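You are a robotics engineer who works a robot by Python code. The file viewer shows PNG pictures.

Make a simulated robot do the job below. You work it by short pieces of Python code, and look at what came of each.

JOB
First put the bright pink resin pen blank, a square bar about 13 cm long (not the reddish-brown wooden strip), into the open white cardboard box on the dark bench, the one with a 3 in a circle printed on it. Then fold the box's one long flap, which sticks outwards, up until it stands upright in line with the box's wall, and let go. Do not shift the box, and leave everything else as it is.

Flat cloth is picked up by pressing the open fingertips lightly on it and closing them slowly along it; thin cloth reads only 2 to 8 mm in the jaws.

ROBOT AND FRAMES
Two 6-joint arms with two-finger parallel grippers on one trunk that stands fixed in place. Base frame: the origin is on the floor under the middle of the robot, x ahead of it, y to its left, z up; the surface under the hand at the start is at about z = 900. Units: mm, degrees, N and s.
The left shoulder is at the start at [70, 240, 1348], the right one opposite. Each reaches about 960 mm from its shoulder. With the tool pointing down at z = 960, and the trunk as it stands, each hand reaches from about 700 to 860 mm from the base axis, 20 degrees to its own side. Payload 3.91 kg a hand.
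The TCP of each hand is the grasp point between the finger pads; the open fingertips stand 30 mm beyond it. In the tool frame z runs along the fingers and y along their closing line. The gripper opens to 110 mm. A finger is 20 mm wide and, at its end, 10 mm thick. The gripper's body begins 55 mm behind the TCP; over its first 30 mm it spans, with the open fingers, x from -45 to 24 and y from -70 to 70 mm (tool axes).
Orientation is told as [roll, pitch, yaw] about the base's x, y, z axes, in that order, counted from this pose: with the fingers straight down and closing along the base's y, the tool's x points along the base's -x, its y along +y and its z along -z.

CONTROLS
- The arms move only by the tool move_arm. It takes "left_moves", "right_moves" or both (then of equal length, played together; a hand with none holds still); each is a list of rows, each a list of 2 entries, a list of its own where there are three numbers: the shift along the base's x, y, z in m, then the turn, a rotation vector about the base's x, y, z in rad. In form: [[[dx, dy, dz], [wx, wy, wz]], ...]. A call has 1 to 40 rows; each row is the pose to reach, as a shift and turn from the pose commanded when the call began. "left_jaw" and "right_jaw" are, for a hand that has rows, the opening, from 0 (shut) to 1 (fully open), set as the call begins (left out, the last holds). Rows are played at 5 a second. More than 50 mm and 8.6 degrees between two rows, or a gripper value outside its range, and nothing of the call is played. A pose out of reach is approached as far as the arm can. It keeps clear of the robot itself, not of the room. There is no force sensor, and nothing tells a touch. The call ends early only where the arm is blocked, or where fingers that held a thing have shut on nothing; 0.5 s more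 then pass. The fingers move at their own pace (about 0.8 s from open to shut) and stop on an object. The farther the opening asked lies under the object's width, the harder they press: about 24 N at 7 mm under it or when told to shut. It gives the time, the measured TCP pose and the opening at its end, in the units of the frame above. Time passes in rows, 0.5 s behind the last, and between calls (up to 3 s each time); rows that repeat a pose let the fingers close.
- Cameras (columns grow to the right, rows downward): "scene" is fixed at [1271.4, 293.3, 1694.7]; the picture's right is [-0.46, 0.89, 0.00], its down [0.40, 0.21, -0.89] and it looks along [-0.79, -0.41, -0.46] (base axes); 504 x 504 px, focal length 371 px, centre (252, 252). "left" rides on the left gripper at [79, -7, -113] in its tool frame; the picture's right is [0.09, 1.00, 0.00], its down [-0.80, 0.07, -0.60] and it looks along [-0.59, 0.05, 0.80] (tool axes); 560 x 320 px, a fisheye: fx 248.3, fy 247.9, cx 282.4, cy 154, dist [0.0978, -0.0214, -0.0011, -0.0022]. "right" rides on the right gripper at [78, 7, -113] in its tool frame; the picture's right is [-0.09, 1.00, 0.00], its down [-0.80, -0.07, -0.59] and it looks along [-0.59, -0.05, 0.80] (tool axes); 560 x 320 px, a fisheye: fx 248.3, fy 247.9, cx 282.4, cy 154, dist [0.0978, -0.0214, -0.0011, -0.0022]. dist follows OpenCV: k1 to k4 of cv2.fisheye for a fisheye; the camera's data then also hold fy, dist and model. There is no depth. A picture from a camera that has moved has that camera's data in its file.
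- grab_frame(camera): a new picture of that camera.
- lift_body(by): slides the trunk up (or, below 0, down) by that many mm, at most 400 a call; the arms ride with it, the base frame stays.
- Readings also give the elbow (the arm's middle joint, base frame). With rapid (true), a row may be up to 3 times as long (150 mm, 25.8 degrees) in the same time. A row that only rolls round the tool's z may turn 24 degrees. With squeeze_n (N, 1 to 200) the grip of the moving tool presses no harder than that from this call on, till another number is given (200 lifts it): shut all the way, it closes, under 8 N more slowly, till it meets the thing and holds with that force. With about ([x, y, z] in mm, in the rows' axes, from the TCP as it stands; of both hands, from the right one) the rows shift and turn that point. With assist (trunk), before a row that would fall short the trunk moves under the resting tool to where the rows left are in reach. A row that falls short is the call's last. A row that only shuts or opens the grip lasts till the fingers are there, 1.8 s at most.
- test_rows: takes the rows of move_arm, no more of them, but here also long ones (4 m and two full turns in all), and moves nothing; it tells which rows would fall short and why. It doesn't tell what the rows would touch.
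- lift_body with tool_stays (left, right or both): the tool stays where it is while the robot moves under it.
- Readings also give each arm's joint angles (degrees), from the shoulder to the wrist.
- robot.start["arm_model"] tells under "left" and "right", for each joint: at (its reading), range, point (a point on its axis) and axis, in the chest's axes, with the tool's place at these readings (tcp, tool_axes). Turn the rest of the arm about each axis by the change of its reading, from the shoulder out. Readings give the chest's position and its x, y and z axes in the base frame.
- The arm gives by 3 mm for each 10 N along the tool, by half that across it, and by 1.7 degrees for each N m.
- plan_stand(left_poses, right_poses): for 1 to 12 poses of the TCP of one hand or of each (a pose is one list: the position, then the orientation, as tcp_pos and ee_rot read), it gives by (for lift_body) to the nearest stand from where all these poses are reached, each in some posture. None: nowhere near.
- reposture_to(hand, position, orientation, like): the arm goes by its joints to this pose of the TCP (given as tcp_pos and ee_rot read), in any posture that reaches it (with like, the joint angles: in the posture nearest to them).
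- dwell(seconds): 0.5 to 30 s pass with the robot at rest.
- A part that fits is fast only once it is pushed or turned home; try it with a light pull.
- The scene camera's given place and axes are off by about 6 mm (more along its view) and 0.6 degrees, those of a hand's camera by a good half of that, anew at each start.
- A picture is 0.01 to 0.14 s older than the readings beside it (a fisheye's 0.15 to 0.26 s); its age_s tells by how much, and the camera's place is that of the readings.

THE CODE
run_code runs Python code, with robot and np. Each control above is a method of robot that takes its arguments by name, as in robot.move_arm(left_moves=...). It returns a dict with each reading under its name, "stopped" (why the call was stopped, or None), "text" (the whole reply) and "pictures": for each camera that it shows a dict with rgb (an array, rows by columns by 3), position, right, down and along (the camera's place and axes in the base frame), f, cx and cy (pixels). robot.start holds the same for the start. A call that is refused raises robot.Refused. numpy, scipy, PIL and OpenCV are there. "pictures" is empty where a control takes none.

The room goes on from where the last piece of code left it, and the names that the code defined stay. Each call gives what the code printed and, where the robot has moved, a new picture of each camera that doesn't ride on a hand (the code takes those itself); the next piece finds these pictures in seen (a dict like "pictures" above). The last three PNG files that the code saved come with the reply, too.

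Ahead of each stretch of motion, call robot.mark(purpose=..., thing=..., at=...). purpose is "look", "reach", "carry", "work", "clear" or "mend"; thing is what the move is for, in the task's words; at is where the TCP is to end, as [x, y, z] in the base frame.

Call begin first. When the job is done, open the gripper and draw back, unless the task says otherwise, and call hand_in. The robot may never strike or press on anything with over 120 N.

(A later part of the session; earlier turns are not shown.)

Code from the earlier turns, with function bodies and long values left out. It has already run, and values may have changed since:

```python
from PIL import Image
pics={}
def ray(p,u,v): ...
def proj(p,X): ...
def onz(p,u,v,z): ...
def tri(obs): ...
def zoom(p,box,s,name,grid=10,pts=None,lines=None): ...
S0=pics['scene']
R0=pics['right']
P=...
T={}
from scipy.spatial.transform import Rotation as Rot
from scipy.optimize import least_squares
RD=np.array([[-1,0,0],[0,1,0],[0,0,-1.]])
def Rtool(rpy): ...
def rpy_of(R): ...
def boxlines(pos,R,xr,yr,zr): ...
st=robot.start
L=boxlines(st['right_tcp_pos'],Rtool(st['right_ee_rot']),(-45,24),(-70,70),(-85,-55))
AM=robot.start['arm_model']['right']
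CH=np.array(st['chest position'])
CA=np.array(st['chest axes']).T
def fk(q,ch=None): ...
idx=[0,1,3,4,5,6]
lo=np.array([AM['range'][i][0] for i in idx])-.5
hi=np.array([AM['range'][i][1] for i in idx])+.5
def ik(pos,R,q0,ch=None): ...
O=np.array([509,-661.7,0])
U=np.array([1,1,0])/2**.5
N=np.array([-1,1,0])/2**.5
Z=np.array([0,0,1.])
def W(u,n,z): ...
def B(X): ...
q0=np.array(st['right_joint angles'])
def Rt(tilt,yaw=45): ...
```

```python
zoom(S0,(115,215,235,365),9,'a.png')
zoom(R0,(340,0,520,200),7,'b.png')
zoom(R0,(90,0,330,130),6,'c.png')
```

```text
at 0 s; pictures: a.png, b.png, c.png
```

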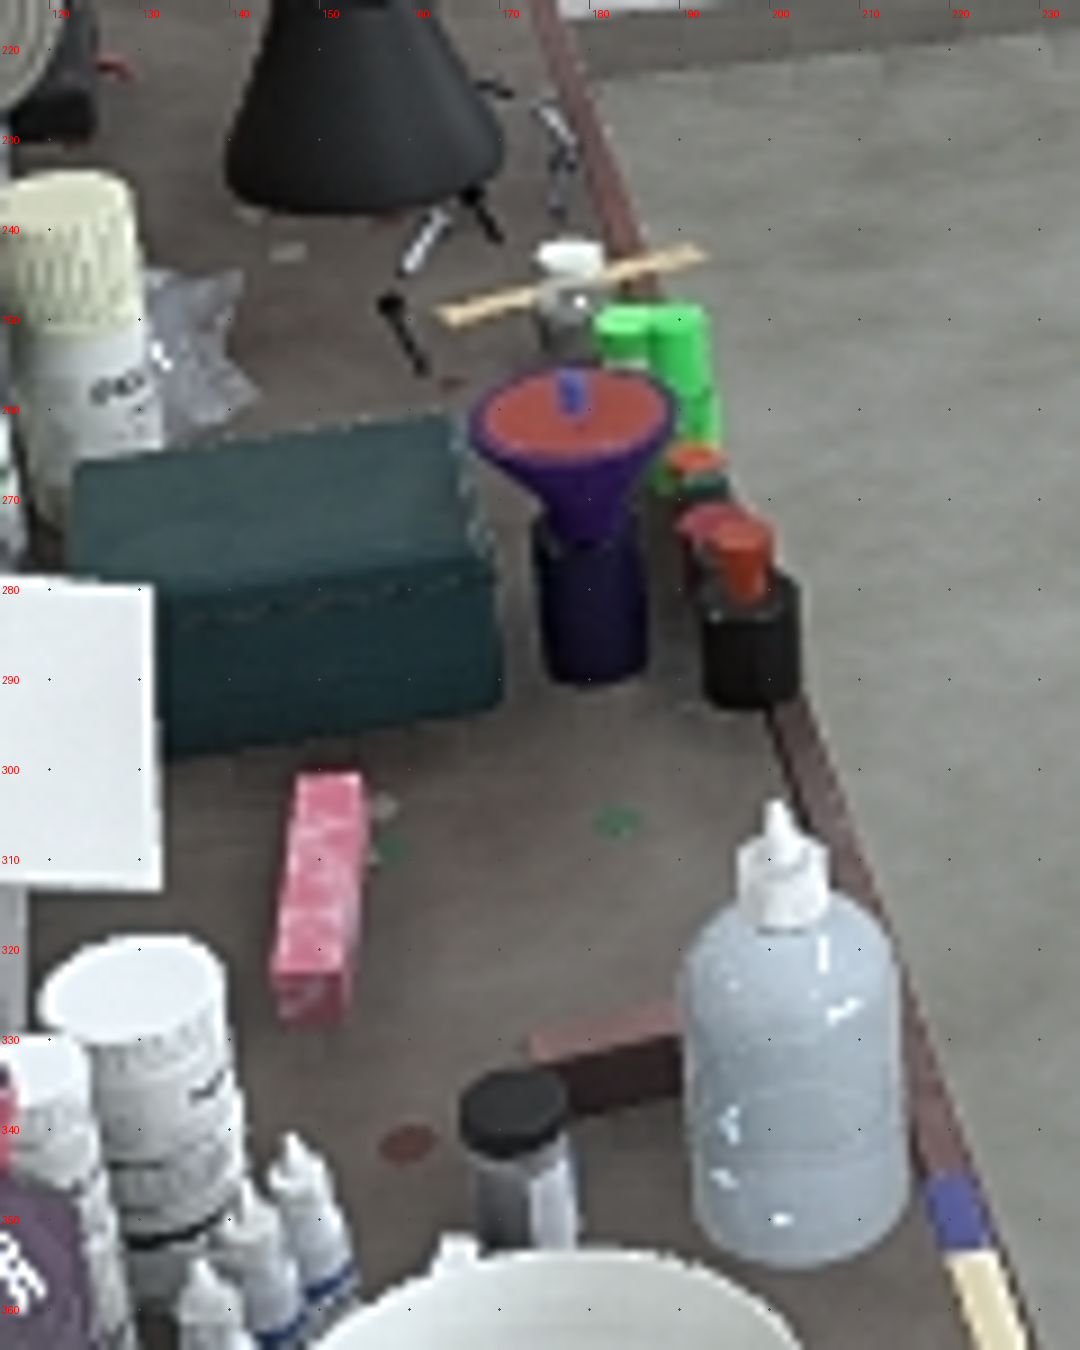

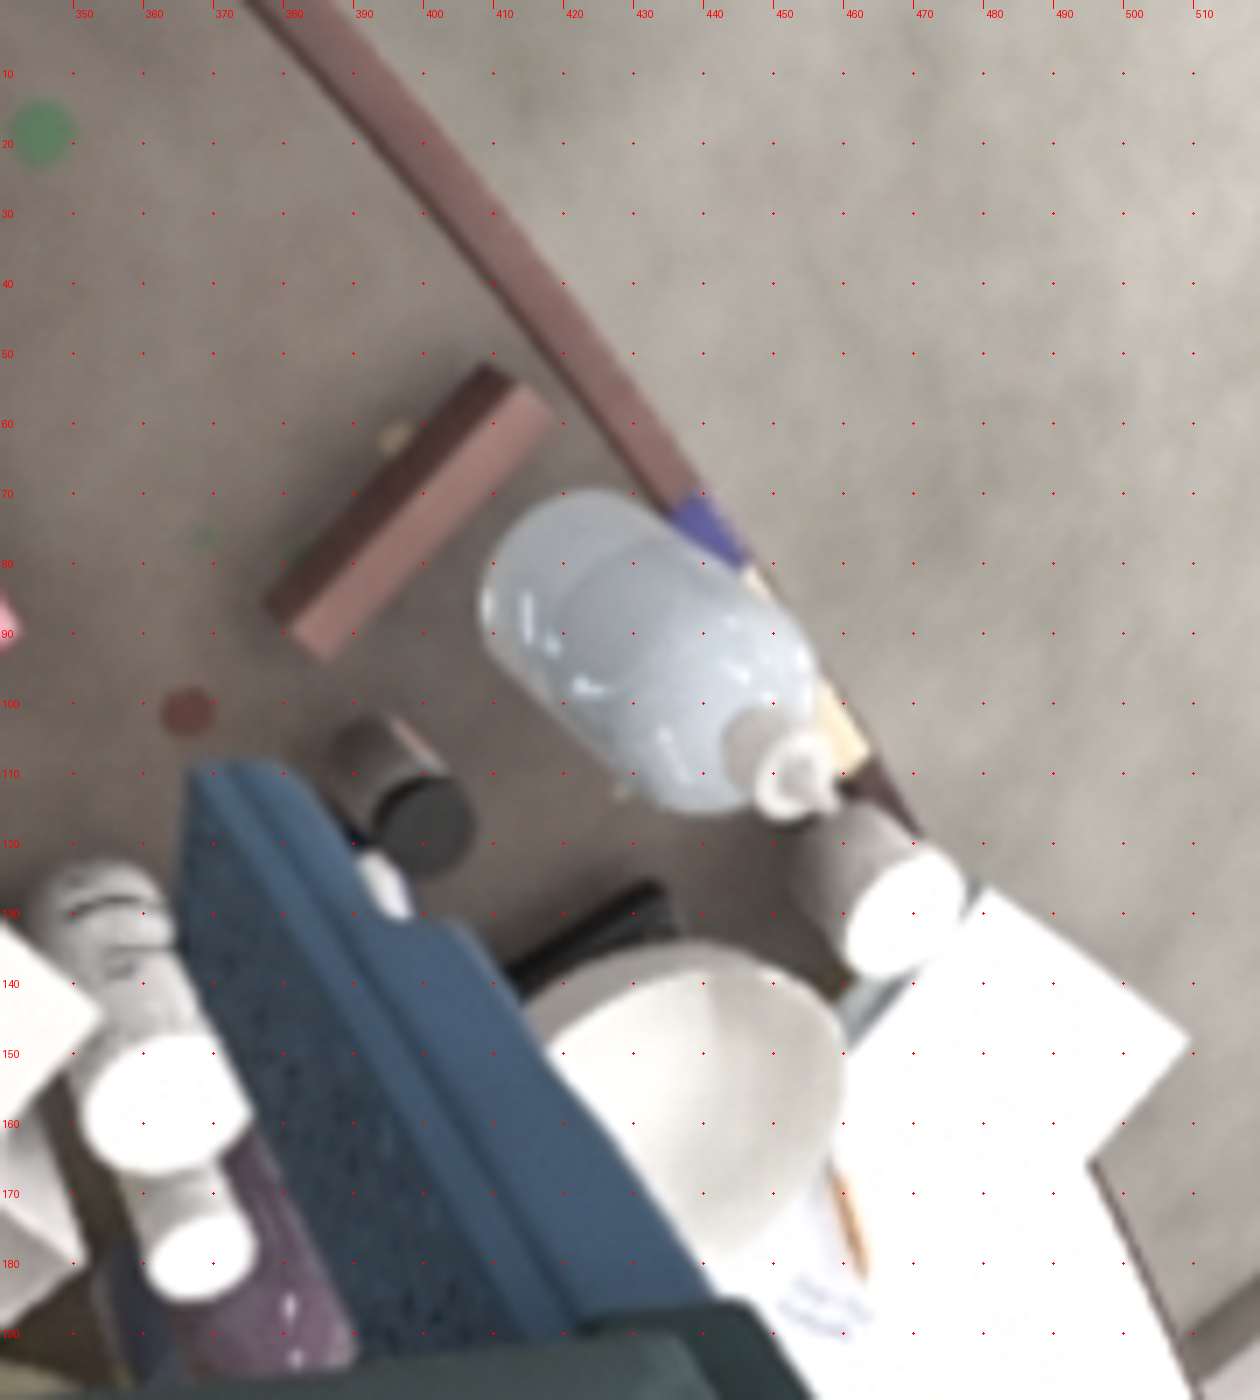

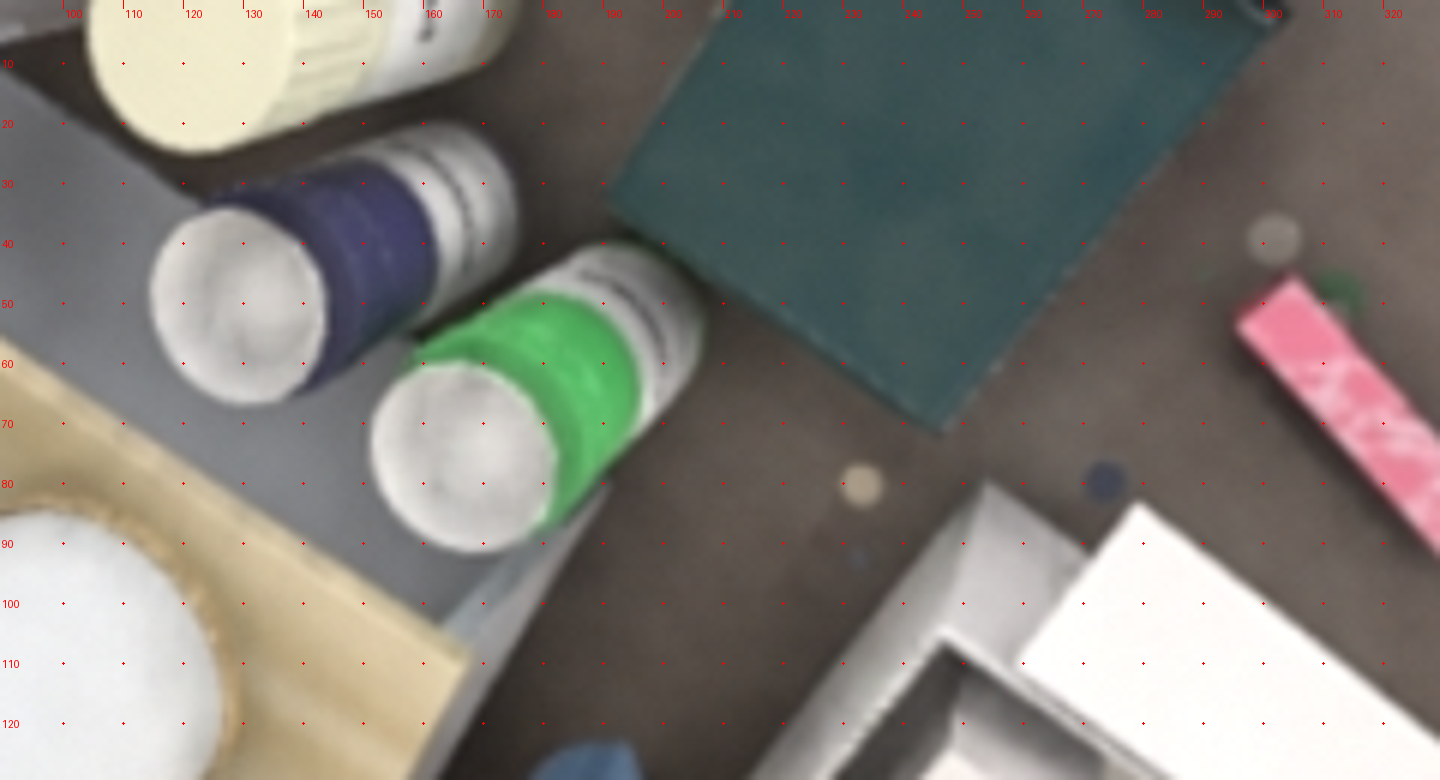

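```python
def stand(base,top,zb=898):
    b=onz(S0,*base,zb);o,d=ray(S0,*top)
    t=((b-o)[:2]@d[:2])/(d[:2]@d[:2]);return B(b),B(o+t*d)
for k,(b,t) in {'funnel':((180.5,288),(178,256)),'funnelrim':((180.5,288),(178,260.5)),'blk':((198,290.5),(197,274)),'red':((194.5,284),(194,272)),'or':((193,279),(192,265.5)),'green':((191,267),(190,249.5)),'green2':((185,268),(184,250)),'wcap':((179,256),(178,242.5)),'fan':((155,231),(151,181)),'squeeze':((203,349),(201,303.5)),'teal':((170.5,292.5),(169,276))}.items(): print(k,*stand(b,t))
print('squeeze tip',B(tri([(S0,201,303.5),(R0,458,114)])[0]))
print('edge',B(onz(S0,204,292,900)),B(onz(S0,177,218,900)),B(onz(S0,222,345,900)))
for k,(a,b) in {'greenspot':((183,305.8),(345.5,18.5)),'greenjar':((102.5,255),(166.5,75.5)),'bluejar':((104,246),(129,50)),'cream':((121.5,237),(121,6)),'blackcap':((171.5,337),(400.3,117.8))}.items():
    X,e=tri([(S0,*a),(R0,*b)]);print(k,B(X),e)
print('purple',stand((117,388),(104,316)),'blue',stand((95,402),(80.5,330.5)))
print('box base corner',B(onz(R0,254,79.5,898)), 'inner floor corner',B(onz(R0,293,186,901)))
```

```text
funnel [-53.7 238.6 898. ] [ -53.4  241.6 1040.8]
funnelrim [-53.7 238.6 898. ] [ -53.6  239.9 1021.6]
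blk [-15.  301.4 898. ] [-14.9 302.6 972.8]
red [-66.6 296.4 898. ] [-66.4 298.3 953.7]
or [-106.9  297.   898. ] [-106.9  297.6  961.7]
green [-209.6  305.3  898. ] [-209.3  307.4  983.3]
green2 [-208.6  279.   898. ] [-208.3  281.9  985.3]
wcap [-328.9  269.   898. ] [-328.7  270.7  966.9]
fan [-652.5  185.7  898. ] [-652.1  197.7 1167.7]
squeeze [319.4 257.7 898. ] [ 320.   262.1 1069.1]
teal [-33.  197.2 898. ] [-32.9 198.9 972.2]
squeeze tip [ 309.9  265.4 1062.5]
edge [  5.6 321.3 900. ] [-797.3  319.8  900. ] [321.5 317.9 900. ]
greenspot [ 62.6 233.8 893.1] [2.3, 2.3]
greenjar [-147.   -33.7 1043. ] [3.2, 3.2]
bluejar [-228.3  -32.2 1043.1] [4.2, 4.2]
cream [-269.5   34.6 1055.4] [5.9, 5.9]
blackcap [304.1 169.7 955.9] [1.7, 1.7]
purple (array([402.2,   3.3, 898. ]), array([ 401. ,   11.1, 1139.1])) blue (array([434.3, -51.5, 898. ]), array([ 432. ,  -41.4, 1131. ]))
box base corner [-2.00e-01  1.40e+00  8.98e+02] inner floor corner [ 287.3 -190.4  901. ]
at 0 s; pictures: none, as the robot has not moved
```

```python
np.set_printoptions(suppress=True,linewidth=200)
poses=[('pre',W(100,140,1090),Rt(0,38)),('grasp',W(100,140,933),Rt(0,38)),('up',W(100,140,1120),Rt(0,38)),('over',W(195,-95,1110),Rt(0)),('in',W(195,-95,938),Rt(0)),('in2',W(180,-100,938),Rt(0)),('in3',W(195,-110,938),Rt(10)),
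                 ('f0',W(130,130,1020),Rt(60)),('f1',W(130,80,1030),Rt(65)),('f2',W(130,30,1110),Rt(65))]
for dz,qs in ((95,q0),(50,q0),(0,[-30,135,0,100,150,-60,0]),(-100,[-30,135,0,100,150,-60,0])):
    q=np.array(qs,float);print('trunk',dz)
    for name,p,R in poses:
        q,e=ik(p,R,q,CH+[0,0,dz]);pts=fk(q,CH+[0,0,dz])[2]
        print(name,q.round(0),round(e,1),'elbow',B(pts[3]),'fa',B(pts[4]),'wrist',B(pts[5]))
```

```text
trunk 95
pre [  10.   47.    0.  104.   50. -110.  -27.] 0.0 elbow [-175.4  346.  1171.8] fa [ -90.8  269.8 1198.1] wrist [ 100.  140. 1280.]
grasp [  5.  35.   0.  89.  35. -95. -38.] 0.0 elbow [-144.4  404.9 1111. ] fa [ -71.2  313.9 1103.7] wrist [  99.9  140.  1123. ]
up [  12.   49.    0.  106.   53. -112.  -25.] 0.0 elbow [-177.  334. 1185.] fa [ -91.6  261.  1217.4] wrist [ 100.  140. 1310.]
over [ 59.  29.   0.  35.  15. -97. -69.] 0.0 elbow [  69.9  242.2 1274.9] fa [ 107.2  131.5 1269.8] wrist [ 194.9  -95.  1300. ]
in [ 60.  26.   0.   6.  13. -66. -73.] 20.0 elbow [  94.3  247.1 1278. ] fa [ 119.7  149.2 1219.4] wrist [ 187.5  -69.9 1133.7]
in2 [ 60.  27.   0.   6.  14. -66. -74.] 20.5 elbow [  86.5  244.9 1278. ] fa [ 109.7  146.4 1219.5] wrist [ 172.9  -74.1 1133.9]
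in3 [ 60.  26.   0.   6.  10. -58. -71.] 9.2 elbow [  96.3  249.3 1274.5] fa [ 122.2  152.1 1214.9] wrist [ 191.3  -65.7 1127.1]
f0 [  42.    5.    0.    2. -102.  -81.   41.] 240.3 elbow [ 165.3  379.9 1150.5] fa [ 203.2  327.5 1053.2] wrist [306.1 194.3 875.4]
f1 [  43.    9.    0.    2. -108.  -75.   46.] 216.7 elbow [ 149.6  358.  1159.5] fa [ 183.4  299.2 1064.3] wrist [276.9 152.8 891.8]
f2 [ 56.  11.   0.   2. -89. -73.  21.] 229.8 elbow [ 174.9  305.9 1236.5] fa [ 218.7  229.5 1159.6] wrist [ 328.    51.3 1032.2]
trunk 50
pre [  14.   50.    0.  106.   55. -114.  -24.] 0.0 elbow [-177.2  328.1 1146.5] fa [ -91.6  256.8 1182. ] wrist [ 100.  140. 1280.]
grasp [  6.  39.   0.  94.  39. -99. -35.] 0.0 elbow [-156.6  389.9 1081. ] fa [ -79.   302.4 1084. ] wrist [  99.9  140.  1123. ]
up [  16.   52.    0.  108.   58. -115.  -22.] 1.8 elbow [-179.8  316.8 1161.6] fa [ -93.9  248.8 1202.5] wrist [  97.8  140.6 1309.7]
over [  61.   30.    0.   39.   15. -103.  -68.] 0.0 elbow [  68.9  237.4 1240.2] fa [ 107.1  127.1 1246.5] wrist [ 194.9  -95.  1300. ]
in [ 64.  27.   0.   6.  12. -71. -73.] 7.3 elbow [  96.8  238.7 1254.9] fa [ 123.4  137.8 1202.1] wrist [ 192.2  -85.8 1129.8]
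in2 [ 64.  28.   0.   6.  12. -71. -74.] 7.8 elbow [  88.8  236.4 1254.9] fa [ 113.1  134.9 1202.2] wrist [ 177.2  -90.1 1130. ]
in3 [ 56.  27.   0.  20.  11. -70. -69.] 0.0 elbow [  82.2  254.5 1211.1] fa [ 114.2  149.6 1170.6] wrist [ 194.9  -77.1 1125.1]
f0 [ -7.  27.   0. 116. -22. -72. -32.] 0.0 elbow [-157.9  494.6 1030.7] fa [ -66.5  423.4 1046.1] wrist [ 130.   294.5 1115. ]
f1 [ -3.  29.   0. 110. -24. -66. -30.] 0.0 elbow [-152.7  464.4 1039.4] fa [ -64.   389.2 1050.6] wrist [ 130.   252.2 1110.3]
f2 [  6.  37.   0. 110. -13. -73. -34.] 0.0 elbow [-152.   395.3 1075.3] fa [ -63.4  324.  1102.4] wrist [ 129.9  202.2 1190.3]
trunk 0
pre [-37. 127.   0. 108. 113. -44. -17.] 0.0 elbow [-125.4  260.7 1534.3] fa [ -54.8  209.1 1456.7] wrist [ 100.  140. 1280.]
grasp [-65. 137.   0.  99. 120. -20. -19.] 0.0 elbow [  -9.2  213.  1458.8] fa [  26.3  176.2 1353.6] wrist [ 100.  140. 1123.]
up [-32. 126.   0. 109. 114. -48. -18.] 0.0 elbow [-141.7  271.5 1543.1] fa [ -66.2  216.5 1472.7] wrist [ 100.  140. 1310.]
over [-66. 147.   0.  52. 164. -56. -67.] 21.0 elbow [  61.6  222.9 1468.6] fa [  98.3  120.1 1426.8] wrist [ 178.4  -74.9 1302.3]
in [-66. 144.   0.  72. 157. -26. -61.] 105.9 elbow [  38.1  216.9 1461.1] fa [  73.2  136.6 1383.8] wrist [ 147.     0.3 1194.2]
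in2 [-66. 143.   0.  72. 157. -27. -62.] 104.6 elbow [  28.2  215.1 1458.6] fa [  61.9  133.8 1381.7] wrist [ 134.    -4.6 1193. ]
in3 [-66. 144.   0.  73. 146. -20. -51.] 102.5 elbow [  38.3  216.9 1461.1] fa [  73.4  138.2 1382.2] wrist [ 147.3    5.9 1189.9]
f0 [-66. 147.   0. 122.  19. -74.  81.] 5.9 elbow [  62.1  222.4 1466.8] fa [  85.5  232.  1352.6] wrist [ 122.8  292.2 1118.3]
f1 [-66. 146.   0. 115.  18. -73.  78.] 2.6 elbow [  54.8  220.6 1465.1] fa [  82.1  217.3 1351.5] wrist [ 129.1  251.4 1113.6]
f2 [-53. 139.   0. 113.  20. -65.  64.] 0.0 elbow [ -18.3  234.6 1517.3] fa [  31.   210.7 1414. ] wrist [ 129.9  202.2 1190.3]
trunk -100
pre [-22. 126.   0. 109. 118. -58. -20.] 0.0 elbow [-167.3  296.5 1464.7] fa [ -84.2  234.1 1411. ] wrist [ 100.  140. 1280.]
grasp [-47. 130.   0. 106. 113. -35. -16.] 0.0 elbow [ -87.   240.7 1414.3] fa [ -28.1  195.2 1324.2] wrist [ 100.  140. 1123.]
up [-19. 127.   0. 108. 120. -61. -21.] 0.0 elbow [-173.1  307.4 1475.6] fa [ -88.4  241.9 1428.7] wrist [ 100.  140. 1310.]
over [-59. 147.   0.  48. 164. -67. -68.] 16.2 elbow [  49.4  235.1 1407.2] fa [  87.8  126.9 1384.9] wrist [ 175.4  -85.  1299.3]
in [-66. 147.   0.  61. 163. -43. -65.] 47.1 elbow [  56.8  221.1 1365.6] fa [  93.7  127.2 1306.5] wrist [ 172.4  -43.5 1149.7]
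in2 [-66. 145.   0.  60. 163. -43. -66.] 46.2 elbow [  47.5  218.9 1363.4] fa [  82.8  124.  1304.9] wrist [ 158.7  -48.9 1149.1]
in3 [-66. 147.   0.  63. 156. -34. -59.] 39.6 elbow [  58.4  221.5 1365.9] fa [  95.8  129.5 1304.3] wrist [ 175.   -36.5 1142.6]
f0 [-49. 142.   0. 129.  25. -73.  67.] 0.0 elbow [  -8.4  248.2 1444.7] fa [  39.7  250.  1338.2] wrist [ 129.9  294.6 1115. ]
f1 [-49. 139.   0. 123.  22. -72.  64.] 0.0 elbow [ -24.9  243.7 1435.8] fa [  27.4  233.  1331.8] wrist [ 129.9  252.2 1110.3]
f2 [-36. 134.   0. 118.  28. -63.  47.] 0.0 elbow [ -91.5  270.3 1466.5] fa [ -19.7  235.3 1381.2] wrist [ 129.9  202.2 1190.3]
at 0 s; pictures: none, as the robot has not moved
```

```python
from scipy.interpolate import CubicSpline, PchipInterpolator
cmdP=np.array(st['right_tcp_pos'],float);cmdR=Rtool(st['right_ee_rot'])
def mkrows(poses):
    return [[((p-cmdP)/1000).tolist(),Rot.from_matrix(R@cmdR.T).as_rotvec().tolist()] for p,R in poses]
def ease(n): 
    t=np.arange(1,n+1)/n; return t*t*(3-2*t)
def line(p1,R1,n,p0=None,R0_=None):
    p0=cmdP if p0 is None else p0;Ra=cmdR if R0_ is None else R0_
    w=Rot.from_matrix(R1@Ra.T).as_rotvec()
    return [(p0+(p1-p0)*s,Rot.from_rotvec(w*s).as_matrix()@Ra) for s in ease(n)]
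for z in (1075,985):
    ps=line(W(100,140,z),Rt(0,38),13)
    r=robot.test_rows(right_moves=mkrows(ps));print(r['text'])
ps=line(W(100,140,1075),Rt(0,38),13)+[(W(100,140,935),Rt(0,38)),(W(100,140,1075),Rt(0,38)),(W(195,-95,1090),Rt(0)),(W(195,-95,940),Rt(0))]
r=robot.test_rows(right_moves=mkrows(ps));print(r)
q1,e=ik(W(100,140,1075),Rt(0,38),[10,47,0,104,50,-110,-27],CH+[0,0,85]);print(q1,e)
for s in np.linspace(0,1,9):
    p,R,pts=fk(q0+(q1-q0)*s,CH+[0,0,85]);print(B(p),rpy_of(R).round(0),B(pts[3]))
```

```text
right hand would fall short: row 3, 4 (row 3: joint 5 at its end (1 is at the shoulder); short by 10.0 mm and 1.0 degrees; another posture of the arm reaches the last pose; with assist the robot looks for a place from which the rows are in reach)
right hand would fall short: row 2, 3, 4, 5, 6 (row 2: joint 5 at its end (1 is at the shoulder); short by 9.0 mm and 1.0 degrees; another posture of the arm reaches the last pose; with assist the robot looks for a place from which the rows are in reach)
{'stopped': None, 'text': 'right hand would fall short: row 3, 4, 16, 17 (row 3: joint 5 at its end (1 is at the shoulder); short by 10.0 mm and 1.0 degrees; another posture of the arm reaches the last pose; with assist the robot looks for a place from which the rows are in reach)', 'right hand would fall short': 'row 3, 4, 16, 17 (row 3: joint 5 at its end (1 is at the shoulder); short by 10.0 mm and 1.0 degrees; another posture of the arm reaches the last pose; with assist the robot looks for a place from which the rows are in reach)', 'pictures': {}}
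[  10.02426705   46.85800524    0.          103.54413798   49.48396497 -109.08544401  -27.57968623] 4.5922303762038535e-12
[ -23.4  130.3 1420.8] [-0.  0.  0.] [-293.7  310.4 1454.5]
[  -8.6  115.9 1377.8] [-0. -0.  5.] [-280.9  298.3 1417.3]
[   6.7  105.9 1333.7] [-0. -0. 10.] [-267.3  291.1 1379.1]
[  22.4  100.5 1289.2] [-0. -0. 15.] [-253.   288.7 1340.5]
[  38.2   99.6 1244.6] [-0. -0. 20.] [-238.1  291.2 1301.9]
[  54.   103.2 1200.4] [-0. -0. 25.] [-222.8  298.6 1264.1]
[  69.6  111.3 1157.1] [-0. -0. 29.] [-207.1  310.6 1227.4]
[  85.   123.6 1115.2] [-0. -0. 34.] [-191.2  327.2 1192.4]
[ 100.  140. 1075.] [-0.  0. 38.] [-175.   348.1 1159.6]
at 0 s; pictures: scene
```

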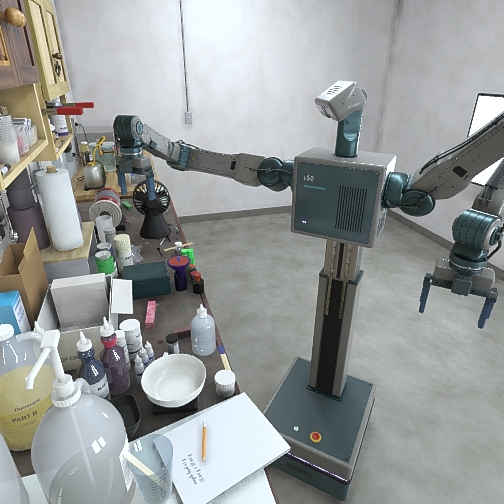

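```python
def toolray(p,u,v,pos,R):
    o,d=ray(p,u,v);return R.T@(o-pos),R.T@d
for nm,(u,v) in {'greyL':(106,260),'greyR':(457,246),'railLf':(128,210),'railRf':(437,191),'railLb':(104,252),'railRb':(461,239),'tipL':(193,124),'tipR':(367,109)}.items():
    o,d=toolray(R0,u,v,cmdP,cmdR)
    print(nm,[(o+d*(x-o[0])/d[0]).round(1) for x in (24,18,10)])
for z in (1075,1060,1050):
    q1,e=ik(W(100,142,z),Rt(0,38),[10,47,0,104,50,-110,-27],CH);print(z,q1.round(1),round(e,1))
for s in np.linspace(0,1,9):
    p,R,pts=fk(q0+(q1-q0)*s,CH);print(B(p),rpy_of(R).round(0),B(pts[3]))
zoom(R0,(60,100,500,320),3,'a.png',grid=20)
```

```text
greyL [array([ 24. , -49.2, -83.6]), array([ 18. , -55.3, -80.5]), array([ 10. , -63.4, -76.2])]
greyR [array([ 24. ,  49.1, -83.8]), array([ 18. ,  53.5, -80.6]), array([ 10. ,  59.4, -76.4])]
railLf [array([ 24. , -50.6, -63.6]), array([ 18. , -56.9, -58.2]), array([ 10. , -65.2, -51.1])]
railRf [array([ 24. ,  52.5, -63.3]), array([ 18. ,  57.3, -57.9]), array([ 10. ,  63.7, -50.7])]
railLb [array([ 24. , -51.5, -81. ]), array([ 18. , -57.8, -77.5]), array([ 10. , -66.3, -72.9])]
railRb [array([ 24. ,  51.4, -82. ]), array([ 18. ,  56. , -78.6]), array([ 10. ,  62.3, -74.1])]
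tipL [array([ 24. , -42.8,  -6.3]), array([ 18. , -48.2,   5.2]), array([ 10. , -55.4,  20.5])]
tipR [array([24. , 45. , -4.9]), array([18. , 49. ,  6.7]), array([10. , 54.3, 22.2])]
1075 [  15.8   53.     0.   108.4   59.  -115.5  -21.7] 2.6
1060 [  15.1   51.4    0.   107.5   56.6 -115.5  -22.9] 0.0
1050 [  14.2   50.8    0.   107.1   55.7 -114.5  -23.5] 0.0
[ -23.4  130.3 1335.8] [-0.  0.  0.] [-293.7  310.4 1369.5]
[  -9.9  120.2 1298.6] [-0.  0.  5.] [-282.   299.2 1335.8]
[   4.5  113.5 1261.1] [-0.  0. 10.] [-269.4  291.6 1301.3]
[  19.5  110.2 1223.9] [-0.  0. 15.] [-255.8  287.8 1266.6]
[  35.1  110.2 1187. ] [-0.  0. 20.] [-241.5  287.8 1231.9]
[  51.1  113.5 1150.9] [-0.  0. 25.] [-226.4  291.6 1197.6]
[  67.3  120.  1115.9] [-0.  0. 29.] [-210.8  299.1 1164.1]
[  83.6  129.6 1082.1] [-0.  0. 34.] [-194.6  310.2 1131.8]
[ 100.  142. 1050.] [ 0.  0. 38.] [-178.1  324.7 1101. ]
at 0 s; pictures: a.png
```

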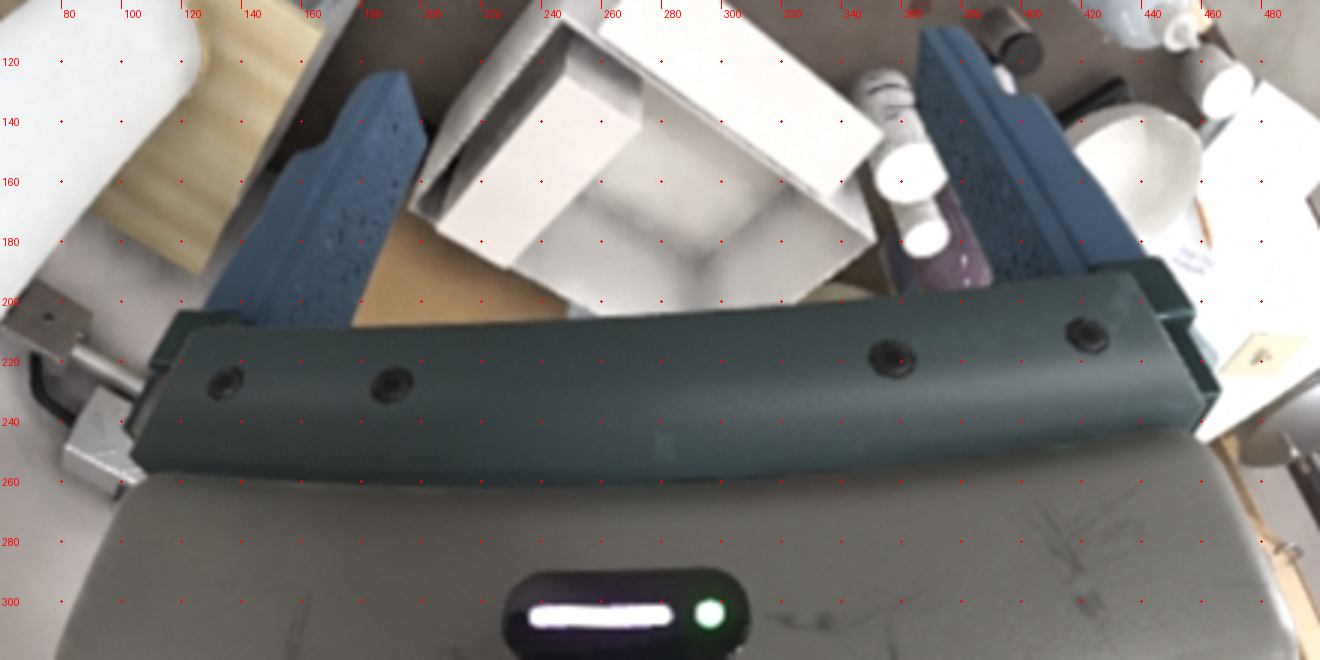

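```python
Rpre=Rot.from_rotvec(-N*np.radians(5)).as_matrix()@Rt(4,38)
Ppre=W(98,146,1068)
q1,e=ik(Ppre,Rpre,[10,47,0,104,50,-110,-27],CH);print(q1.round(1),e,B(fk(q1)[2][3]),B(fk(q1)[2][5]))
assert e<.1 and q1[5]>-112
robot.mark(purpose='reach',thing='bright pink resin pen blank',at=Ppre.round(1).tolist())
r=robot.reposture_to(hand='right',position=Ppre.tolist(),orientation=rpy_of(Rpre).tolist(),like=q1.tolist())
print(r['text'])
r=robot.grab_frame(camera='right');R1=r['pictures']['right']
Image.fromarray(R1['rgb']).resize((1680,960),Image.BICUBIC).save('r.png')
```

```text
[  10.    58.3    0.   111.7   62.  -104.4  -18.6] 3.6528686242609543e-13 [-218.1  321.1 1138.2] [  81.4  159.2 1256.8]
time_s: 2.9
left_tcp_pos: [451.1, 377.6, 1210.2]
left_ee_rot: [0.1, 0.1, 0.0]
left_opening: 110.1
left_joint angles: [-20.9, 143.4, 0.0, 122.8, 128.1, -45.0, 27.2]
left_elbow: [206.2, 484.3, 1646.8]
right_tcp_pos: [474.5, -489.4, 1068.1]
right_ee_rot: [-3.2, -5.3, 37.7]
right_opening: 109.9
right_joint angles: [9.9, 58.7, 0.0, 112.1, 62.5, -104.5, -18.1]
right_elbow: [125.8, -590.5, 1138.9]
trunk travel left (down, up): [-843.0, 97.0]
chest position: [3.4, -1.4, 1346.2]
chest axes: [[1.0, 0.0, -0.0021], [0.0, 1.0, 0.0005], [0.0021, -0.0005, 1.0]]
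at 3 s; pictures: scene, r.png
```

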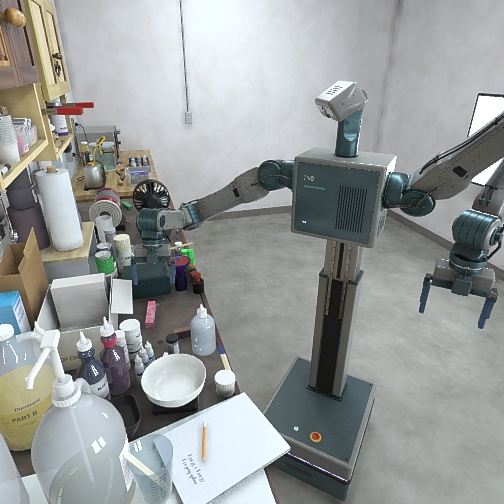

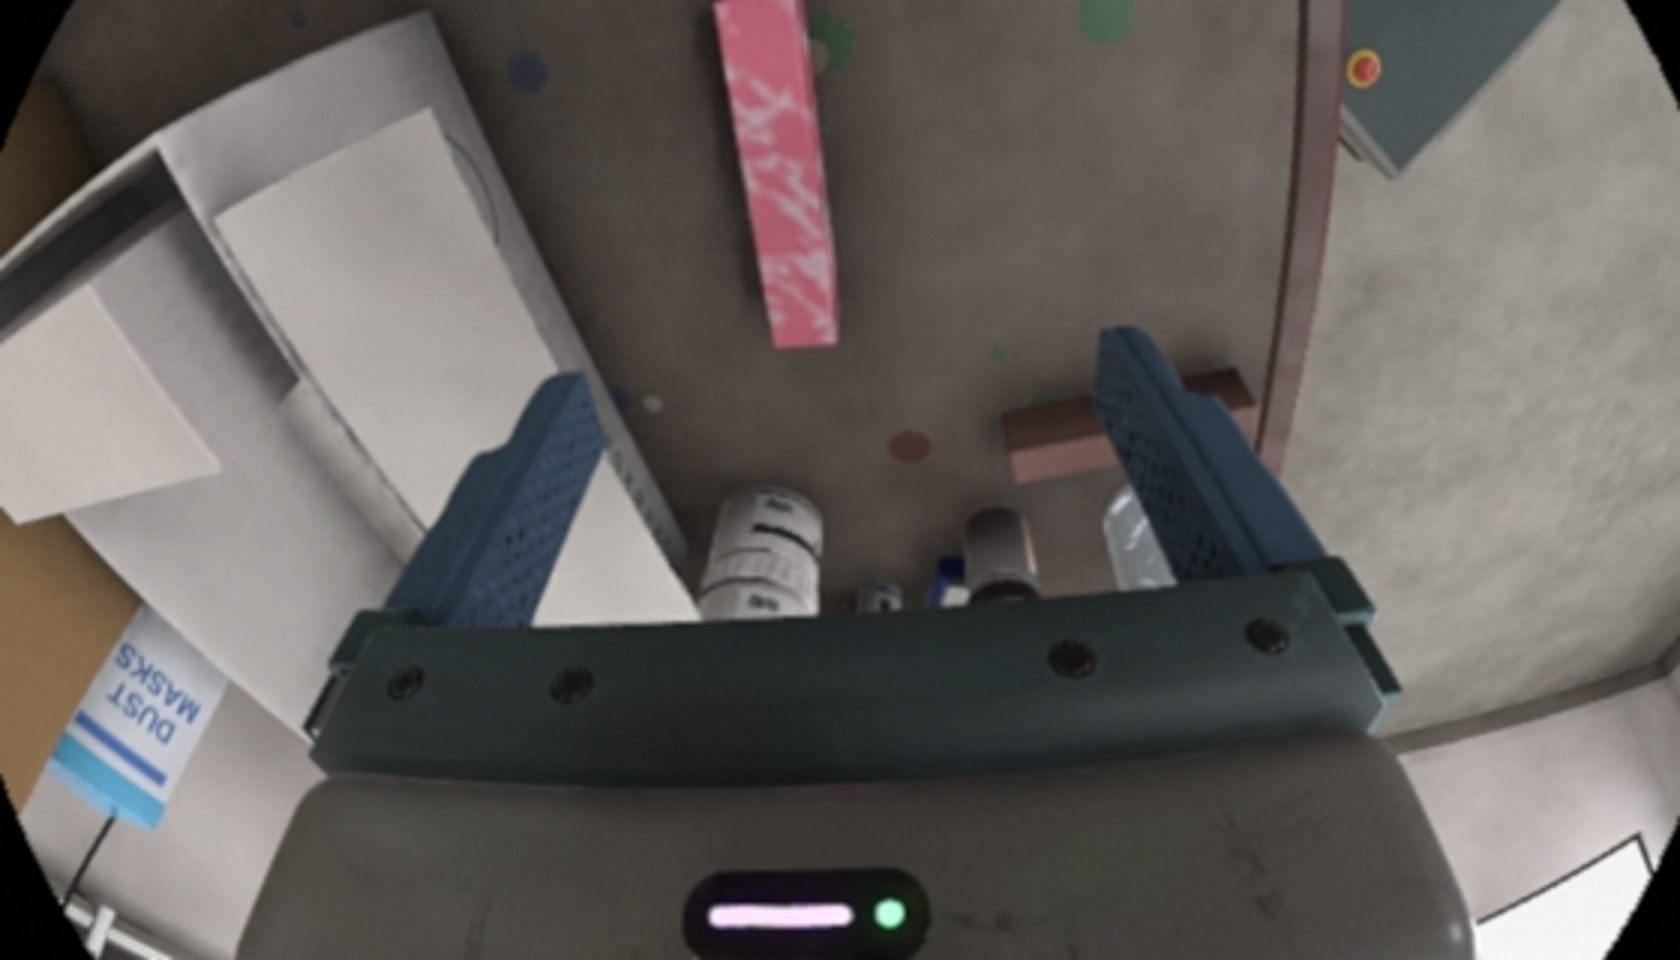

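```python
S1=seen['scene']
c3=lambda x,y:((x+.5)/3-.5,(y+.5)/3-.5)
P1={'bl_fl':c3(714,3),'bl_nl':c3(775,348),'bl_nr':c3(836,344),'fl_fh':c3(215,218),'fl_ft':c3(431,108),'rim_fr':c3(158,132),'in_fr':c3(88,285),'in_nr':c3(222,467),'in_nl':c3(17,523),'redspot':c3(909,446)}
for k,c in P1.items():
    a,b=P[k]
    X,e=tri([(S0,*a),(R0,*b),(R1,*c)]);X2,e2=tri([(R0,*b),(R1,*c)]);X3,e3=tri([(S0,*a),(R1,*c)])
    print(k,B(X),e,'| hand only',B(X2),e2,'| S+R1',B(X3),e3)
print('base corner',B(onz(R1,*c3(430,10),900)),B(tri([(R0,254,79.5),(R1,*c3(430,10))])[0]))
print('green',B(tri([(R0,345.5,18.5),(R1,*c3(1106,17))])[0]),'blue',B(tri([(R0,274,79.7),(R1,*c3(527,71))])[0]))
zoom(S1,(105,185,235,335),9,'a.png',pts=[R1['position']])
```

```text
bl_fl [ 30.5 110.5 921. ] [0.9, 1.8, 1.8] | hand only [ 32.7 107.9 905.5] [1.4, 1.4] | S+R1 [ 32.2 110.2 922.3] [0.6, 0.6]
bl_nl [161.6  94.7 923.9] [0.6, 1.8, 1.9] | hand only [153.7  98.6 939. ] [1.3, 1.3] | S+R1 [163.1  94.7 924.8] [0.6, 0.6]
bl_nr [165.7 120.  921.2] [1.1, 2.2, 2.3] | hand only [151.8 123.8 947.2] [0.7, 0.7] | S+R1 [167.6 120.2 922.2] [0.9, 0.9]
fl_fh [  25.9    5.1 1033.7] [2.7, 1.7, 3.5] | hand only [  24.3    8.8 1040.6] [1.5, 1.5] | S+R1 [  27.2    4.9 1034.4] [3.0, 3.0]
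fl_ft [  25.2   65.4 1016. ] [2.0, 1.5, 2.5] | hand only [  24.4   66.1 1020. ] [1.6, 1.6] | S+R1 [  26.7   65.5 1016.9] [2.0, 2.0]
rim_fr [   0.4   -0.6 1031.6] [2.8, 1.3, 3.5] | hand only [  -0.5    3.  1038.4] [1.2, 1.2] | S+R1 [   1.3   -0.9 1032.1] [3.1, 3.1]
in_fr [  21.8  -18.  1059.8] [4.2, 1.5, 4.1] | hand only [  20.2  -15.3 1065.7] [1.4, 1.4] | S+R1 [  23.3  -17.6 1060.5] [4.0, 4.0]
in_nr [  80.7  -17.7 1059. ] [4.9, 2.0, 4.8] | hand only [  77.1  -13.9 1066.6] [1.4, 1.4] | S+R1 [  82.4  -17.3 1059.8] [4.7, 4.7]
in_nl [  81.1 -174.9 1062.6] [4.2, 1.1, 3.7] | hand only [  78.8 -170.9 1067.5] [0.6, 0.6] | S+R1 [  82.  -174.3 1062.8] [3.9, 3.9]
redspot [243.7 134.9 898.4] [2.6, 2.4, 2.5] | hand only [230.6 138.2 917. ] [0.2, 0.2] | S+R1 [245.6 134.3 899.5] [1.9, 1.9]
base corner [  1.8   0.7 900. ] [  0.8   1.1 899.2]
green [ 61.6 235.7 904.4] blue [ 36.   30.8 901.7]
at 3 s; pictures: a.png
```

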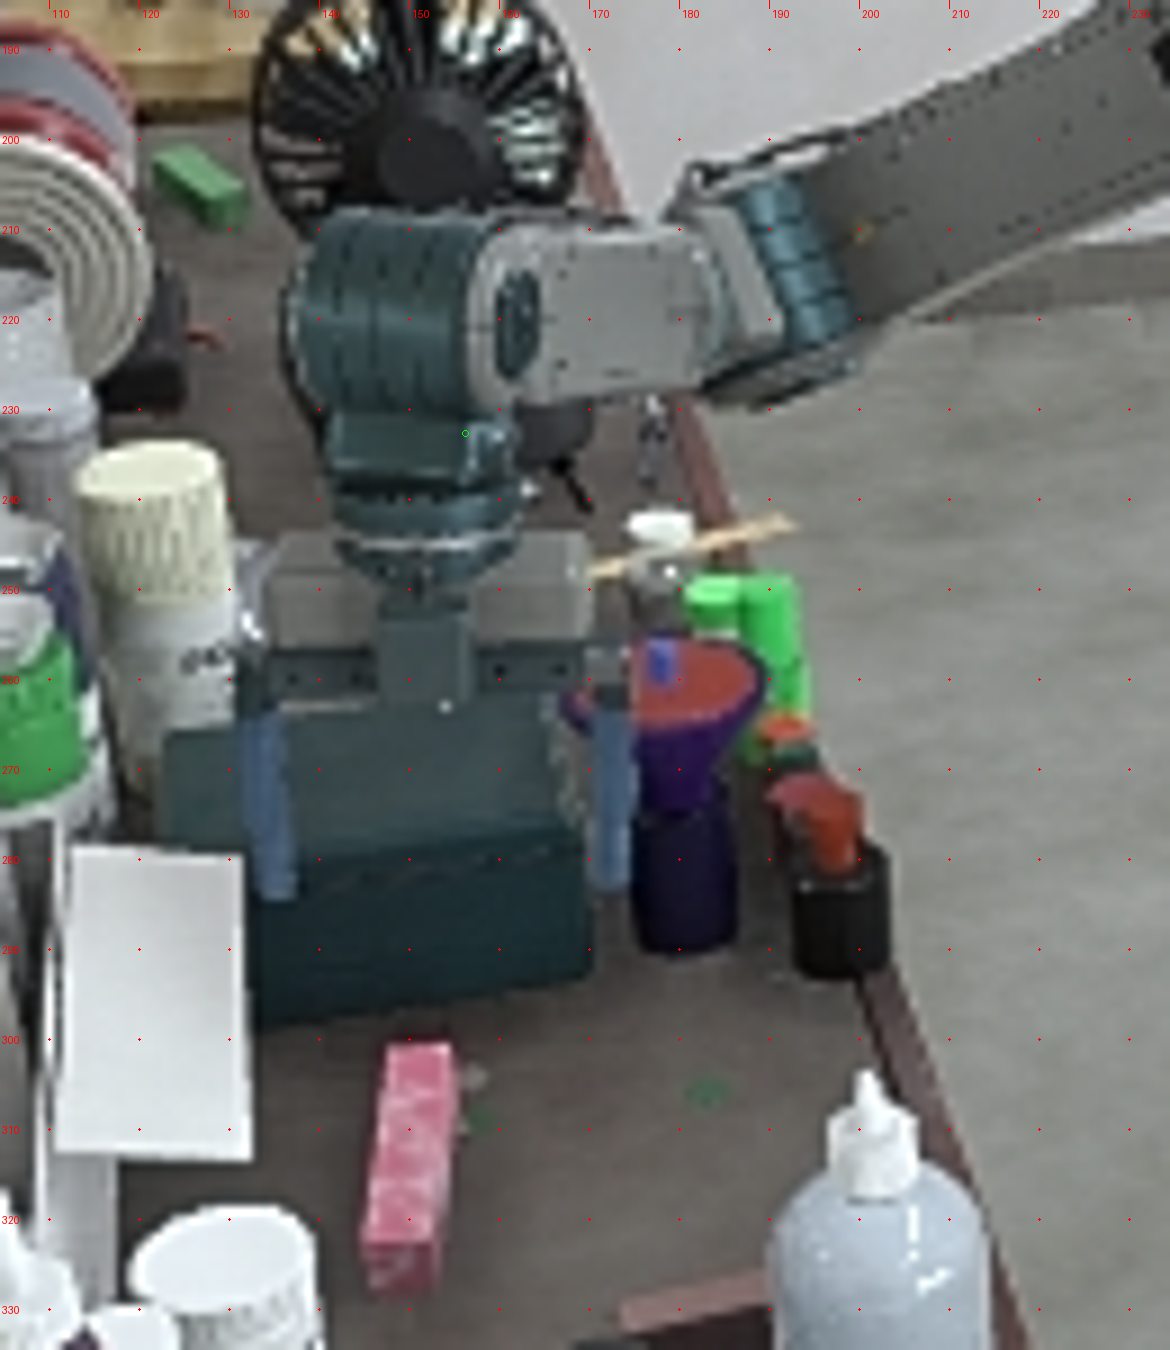

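```python
def adj(p,x):
    M=np.array([p['right'],p['down'],p['along']]).T
    M2=M@Rot.from_rotvec(np.radians(x[3:6])).as_matrix()
    q=dict(p);q['position']=np.array(p['position'])+M@x[:3];q['right'],q['down'],q['along']=M2.T
    return q
OBS={k:[('S',S0,a),('R',R0,b)] for k,(a,b) in P.items() if k not in('can','can2')}
for k,c in P1.items(): OBS[k].append(('R',R1,c))
OBS['greenspot']=[('S',S0,(183,305.8)),('R',R0,(345.5,18.5)),('R',R1,c3(1106,17))]
OBS['bluespot']=[('R',R0,(274,79.7)),('R',R1,c3(527,71))]
OBS['base_fr']=[('R',R0,(254,79.5)),('R',R1,c3(430,10))]
FIX=[]
for pos,rp,uvs in [(st['left_tcp_pos'],st['left_ee_rot'],[(420.2,312.3),(480,327.9)]),(st['right_tcp_pos'],st['right_ee_rot'],[(122.5,194),(149.8,199.5)]),([474.5,-489.4,1068.1],[-3.2,-5.3,37.7],[(134.6,284.3),(172.6,283.4)])]:
    for y,uv in zip((-60,60),uvs): FIX.append((np.array(pos)+Rtool(rp)@[-9,y,30],uv))
BENCH=['redspot','greyspot','greenspot','bluespot','base_fr']
def bundle():
    ks=list(OBS)
    X0=np.array([tri([(p,*uv) for _,p,uv in OBS[k]])[0] for k in ks])
    def f(x):
        xs,xr,zb=x[:6],x[6:12],x[12];X=x[13:].reshape(-1,3)
        res=list(xs/[4,4,6,.4,.4,.4])+list(xr/[2.2,2.2,3,.25,.25,.25])+[(zb-900)/4]
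        cache={}
        for k,Xk in zip(ks,X):
            for t,p,uv in OBS[k]:
                if id(p) not in cache: cache[id(p)]=adj(p,xs if t=='S' else xr)
                res+=list((proj(cache[id(p)],Xk)-uv)/(.5 if t=='S' else .8))
            if k in BENCH: res.append((Xk[2]-zb)/.5)
        Sa=adj(S0,xs)
        for Xk,uv in FIX: res+=list((proj(Sa,Xk)-uv)/.7)
        return np.array(res)
    s=least_squares(f,np.r_[np.zeros(12),900,X0.ravel()],loss='soft_l1')
    print('scene',s.x[:6].round(2),'hand',s.x[6:12].round(2),'bench',s.x[12].round(1),'rms',np.sqrt(np.mean(s.fun**2)).round(2))
    return s.x[:6],s.x[6:12],dict(zip(ks,s.x[13:].reshape(-1,3)))
xs,xr,TT=bundle()
for k in TT: print(k,B(TT[k]))
```

```text
scene [ 0.29  0.79 -0.69  0.39  0.09 -0.31] hand [ 0.51 -3.43  2.69 -0.17  0.31  0.15] bench 901.8 rms 0.44
bl_fl [ 31.4 115.  928.4]
bl_fr [ 33.9 139.5 925.6]
bl_nl [159.1  99.1 928.2]
bl_nr [163.1 123.3 926. ]
fl_fh [  25.8   10.5 1036.5]
fl_ft [  25.4   70.4 1020.9]
fl_nt [ 230.1   68.9 1019.9]
fl_nh [ 230.     9.1 1036.1]
rim_fr [   0.9    5.  1034.4]
rim_fl [   1.2 -191.5 1037.1]
rim_nr [ 291.1    4.8 1035.7]
in_fr [  21.6  -12.9 1061.7]
in_nr [  78.9  -12.8 1061.5]
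in_fl [  20.8 -172.  1062.5]
in_nl [  80.3 -170.1 1061.8]
redspot [240.9 138.7 901.9]
greyspot [ 24.5 144.6 901.8]
greenspot [ 63.2 237.5 901.8]
bluespot [ 37.2  34.6 901.8]
base_fr [  2.7   6.7 901.8]
at 3 s; pictures: none, as the robot has not moved
```

```python
Pg=W(100,144,937.5);Rg=Rt(0,38)
robot.mark(purpose='reach',thing='bright pink resin pen blank',at=Pg.round(1).tolist())
r=robot.lift_body(by=80,tool_stays='right');print(r['text'])
cmdP=np.array(r['right_tcp_pos']);cmdR=Rtool(r['right_ee_rot'])
ps=line(Pg,Rg,8)
print(robot.test_rows(right_moves=mkrows(ps))['text'])
q,e=ik(Pg,Rg,r['right_joint angles'],np.array(r['chest position']));print(q.round(0),e,[B(x) for x in fk(q,np.array(r['chest position']))[2][3:6]])
```

```text
time_s: 4.9
left_tcp_pos: [449.9, 376.8, 1290.4]
left_ee_rot: [0.1, 0.1, 0.0]
left_opening: 110.1
left_joint angles: [-20.9, 143.3, 0.0, 122.8, 127.9, -45.1, 27.3]
left_elbow: [203.9, 485.2, 1728.7]
right_tcp_pos: [475.1, -489.7, 1068.0]
right_ee_rot: [-3.2, -5.3, 37.9]
right_opening: 109.9
right_joint angles: [4.2, 52.0, 0.0, 107.9, 53.5, -98.8, -23.4]
right_elbow: [108.1, -561.9, 1178.1]
trunk travel left (down, up): [-923.0, 17.0]
chest position: [3.6, -1.5, 1427.8]
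chest axes: [[1.0, 0.0, -0.0019], [0.0, 1.0, 0.0007], [0.0019, -0.0007, 1.0]]
every row is in reach
[  5.  37.   0.  92.  37. -97. -37.] 1.662638205377502e-12 [array([-151.7,  401. , 1102.5]), array([ -75.9,  312. , 1099.7]), array([  99.9,  144. , 1127.5])]
at 5 s; pictures: scene
```

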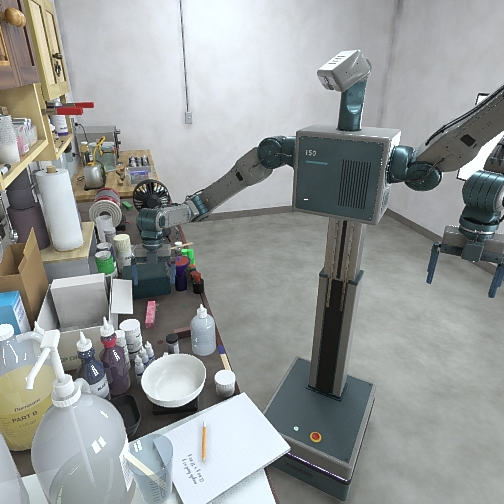

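```python
def go(ps,**kw):
    global cmdP,cmdR,last
    r=robot.move_arm(right_moves=mkrows(ps),**kw);last=r
    print('stopped',r['stopped']);print('\n'.join(l for l in r['text'].split('\n') if not l.startswith('left')))
    print('box coords',B(r['right_tcp_pos']),'aim',B(ps[-1][0]),'elbow',B(r['right_elbow']))
    if r['stopped'] is None: cmdP,cmdR=ps[-1]
    else: cmdP=np.array(r['right_tcp_pos']);cmdR=Rtool(r['right_ee_rot'])
    return r
def hand(name='r.png'):
    p=robot.grab_frame(camera='right')['pictures']['right']
    Image.fromarray(p['rgb']).resize((1680,960),Image.BICUBIC).save(name);return p
def scene(box=(95,215,235,345),s=9,name='s.png',**kw):
    p=robot.grab_frame(camera='scene')['pictures']['scene'];zoom(adj(p,xs),box,s,name,**kw);return p
r=go(ps,right_jaw=0.91)
R2=hand();S2=scene()
```

```text
stopped None
time_s: 7.0
right_tcp_pos: [477.3, -489.2, 939.0]
right_ee_rot: [0.0, -0.3, 38.0]
right_opening: 100.3
right_joint angles: [4.3, 37.4, 0.0, 93.0, 37.8, -96.3, -36.2]
right_elbow: [117.3, -491.8, 1105.2]
right joints allow a turn about the tool's z of: [200.0, -130.0]
trunk travel left (down, up): [-923.0, 17.0]
chest position: [3.9, -1.1, 1427.6]
chest axes: [[1.0, 0.0, -0.0021], [0.0, 1.0, 0.0003], [0.0021, -0.0003, 1.0]]
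box coords [ 99.6 144.4 939. ] aim [100.  144.  937.5] elbow [-156.8  397.1 1105.2]
at 7 s; pictures: scene, r.png, s.png
```

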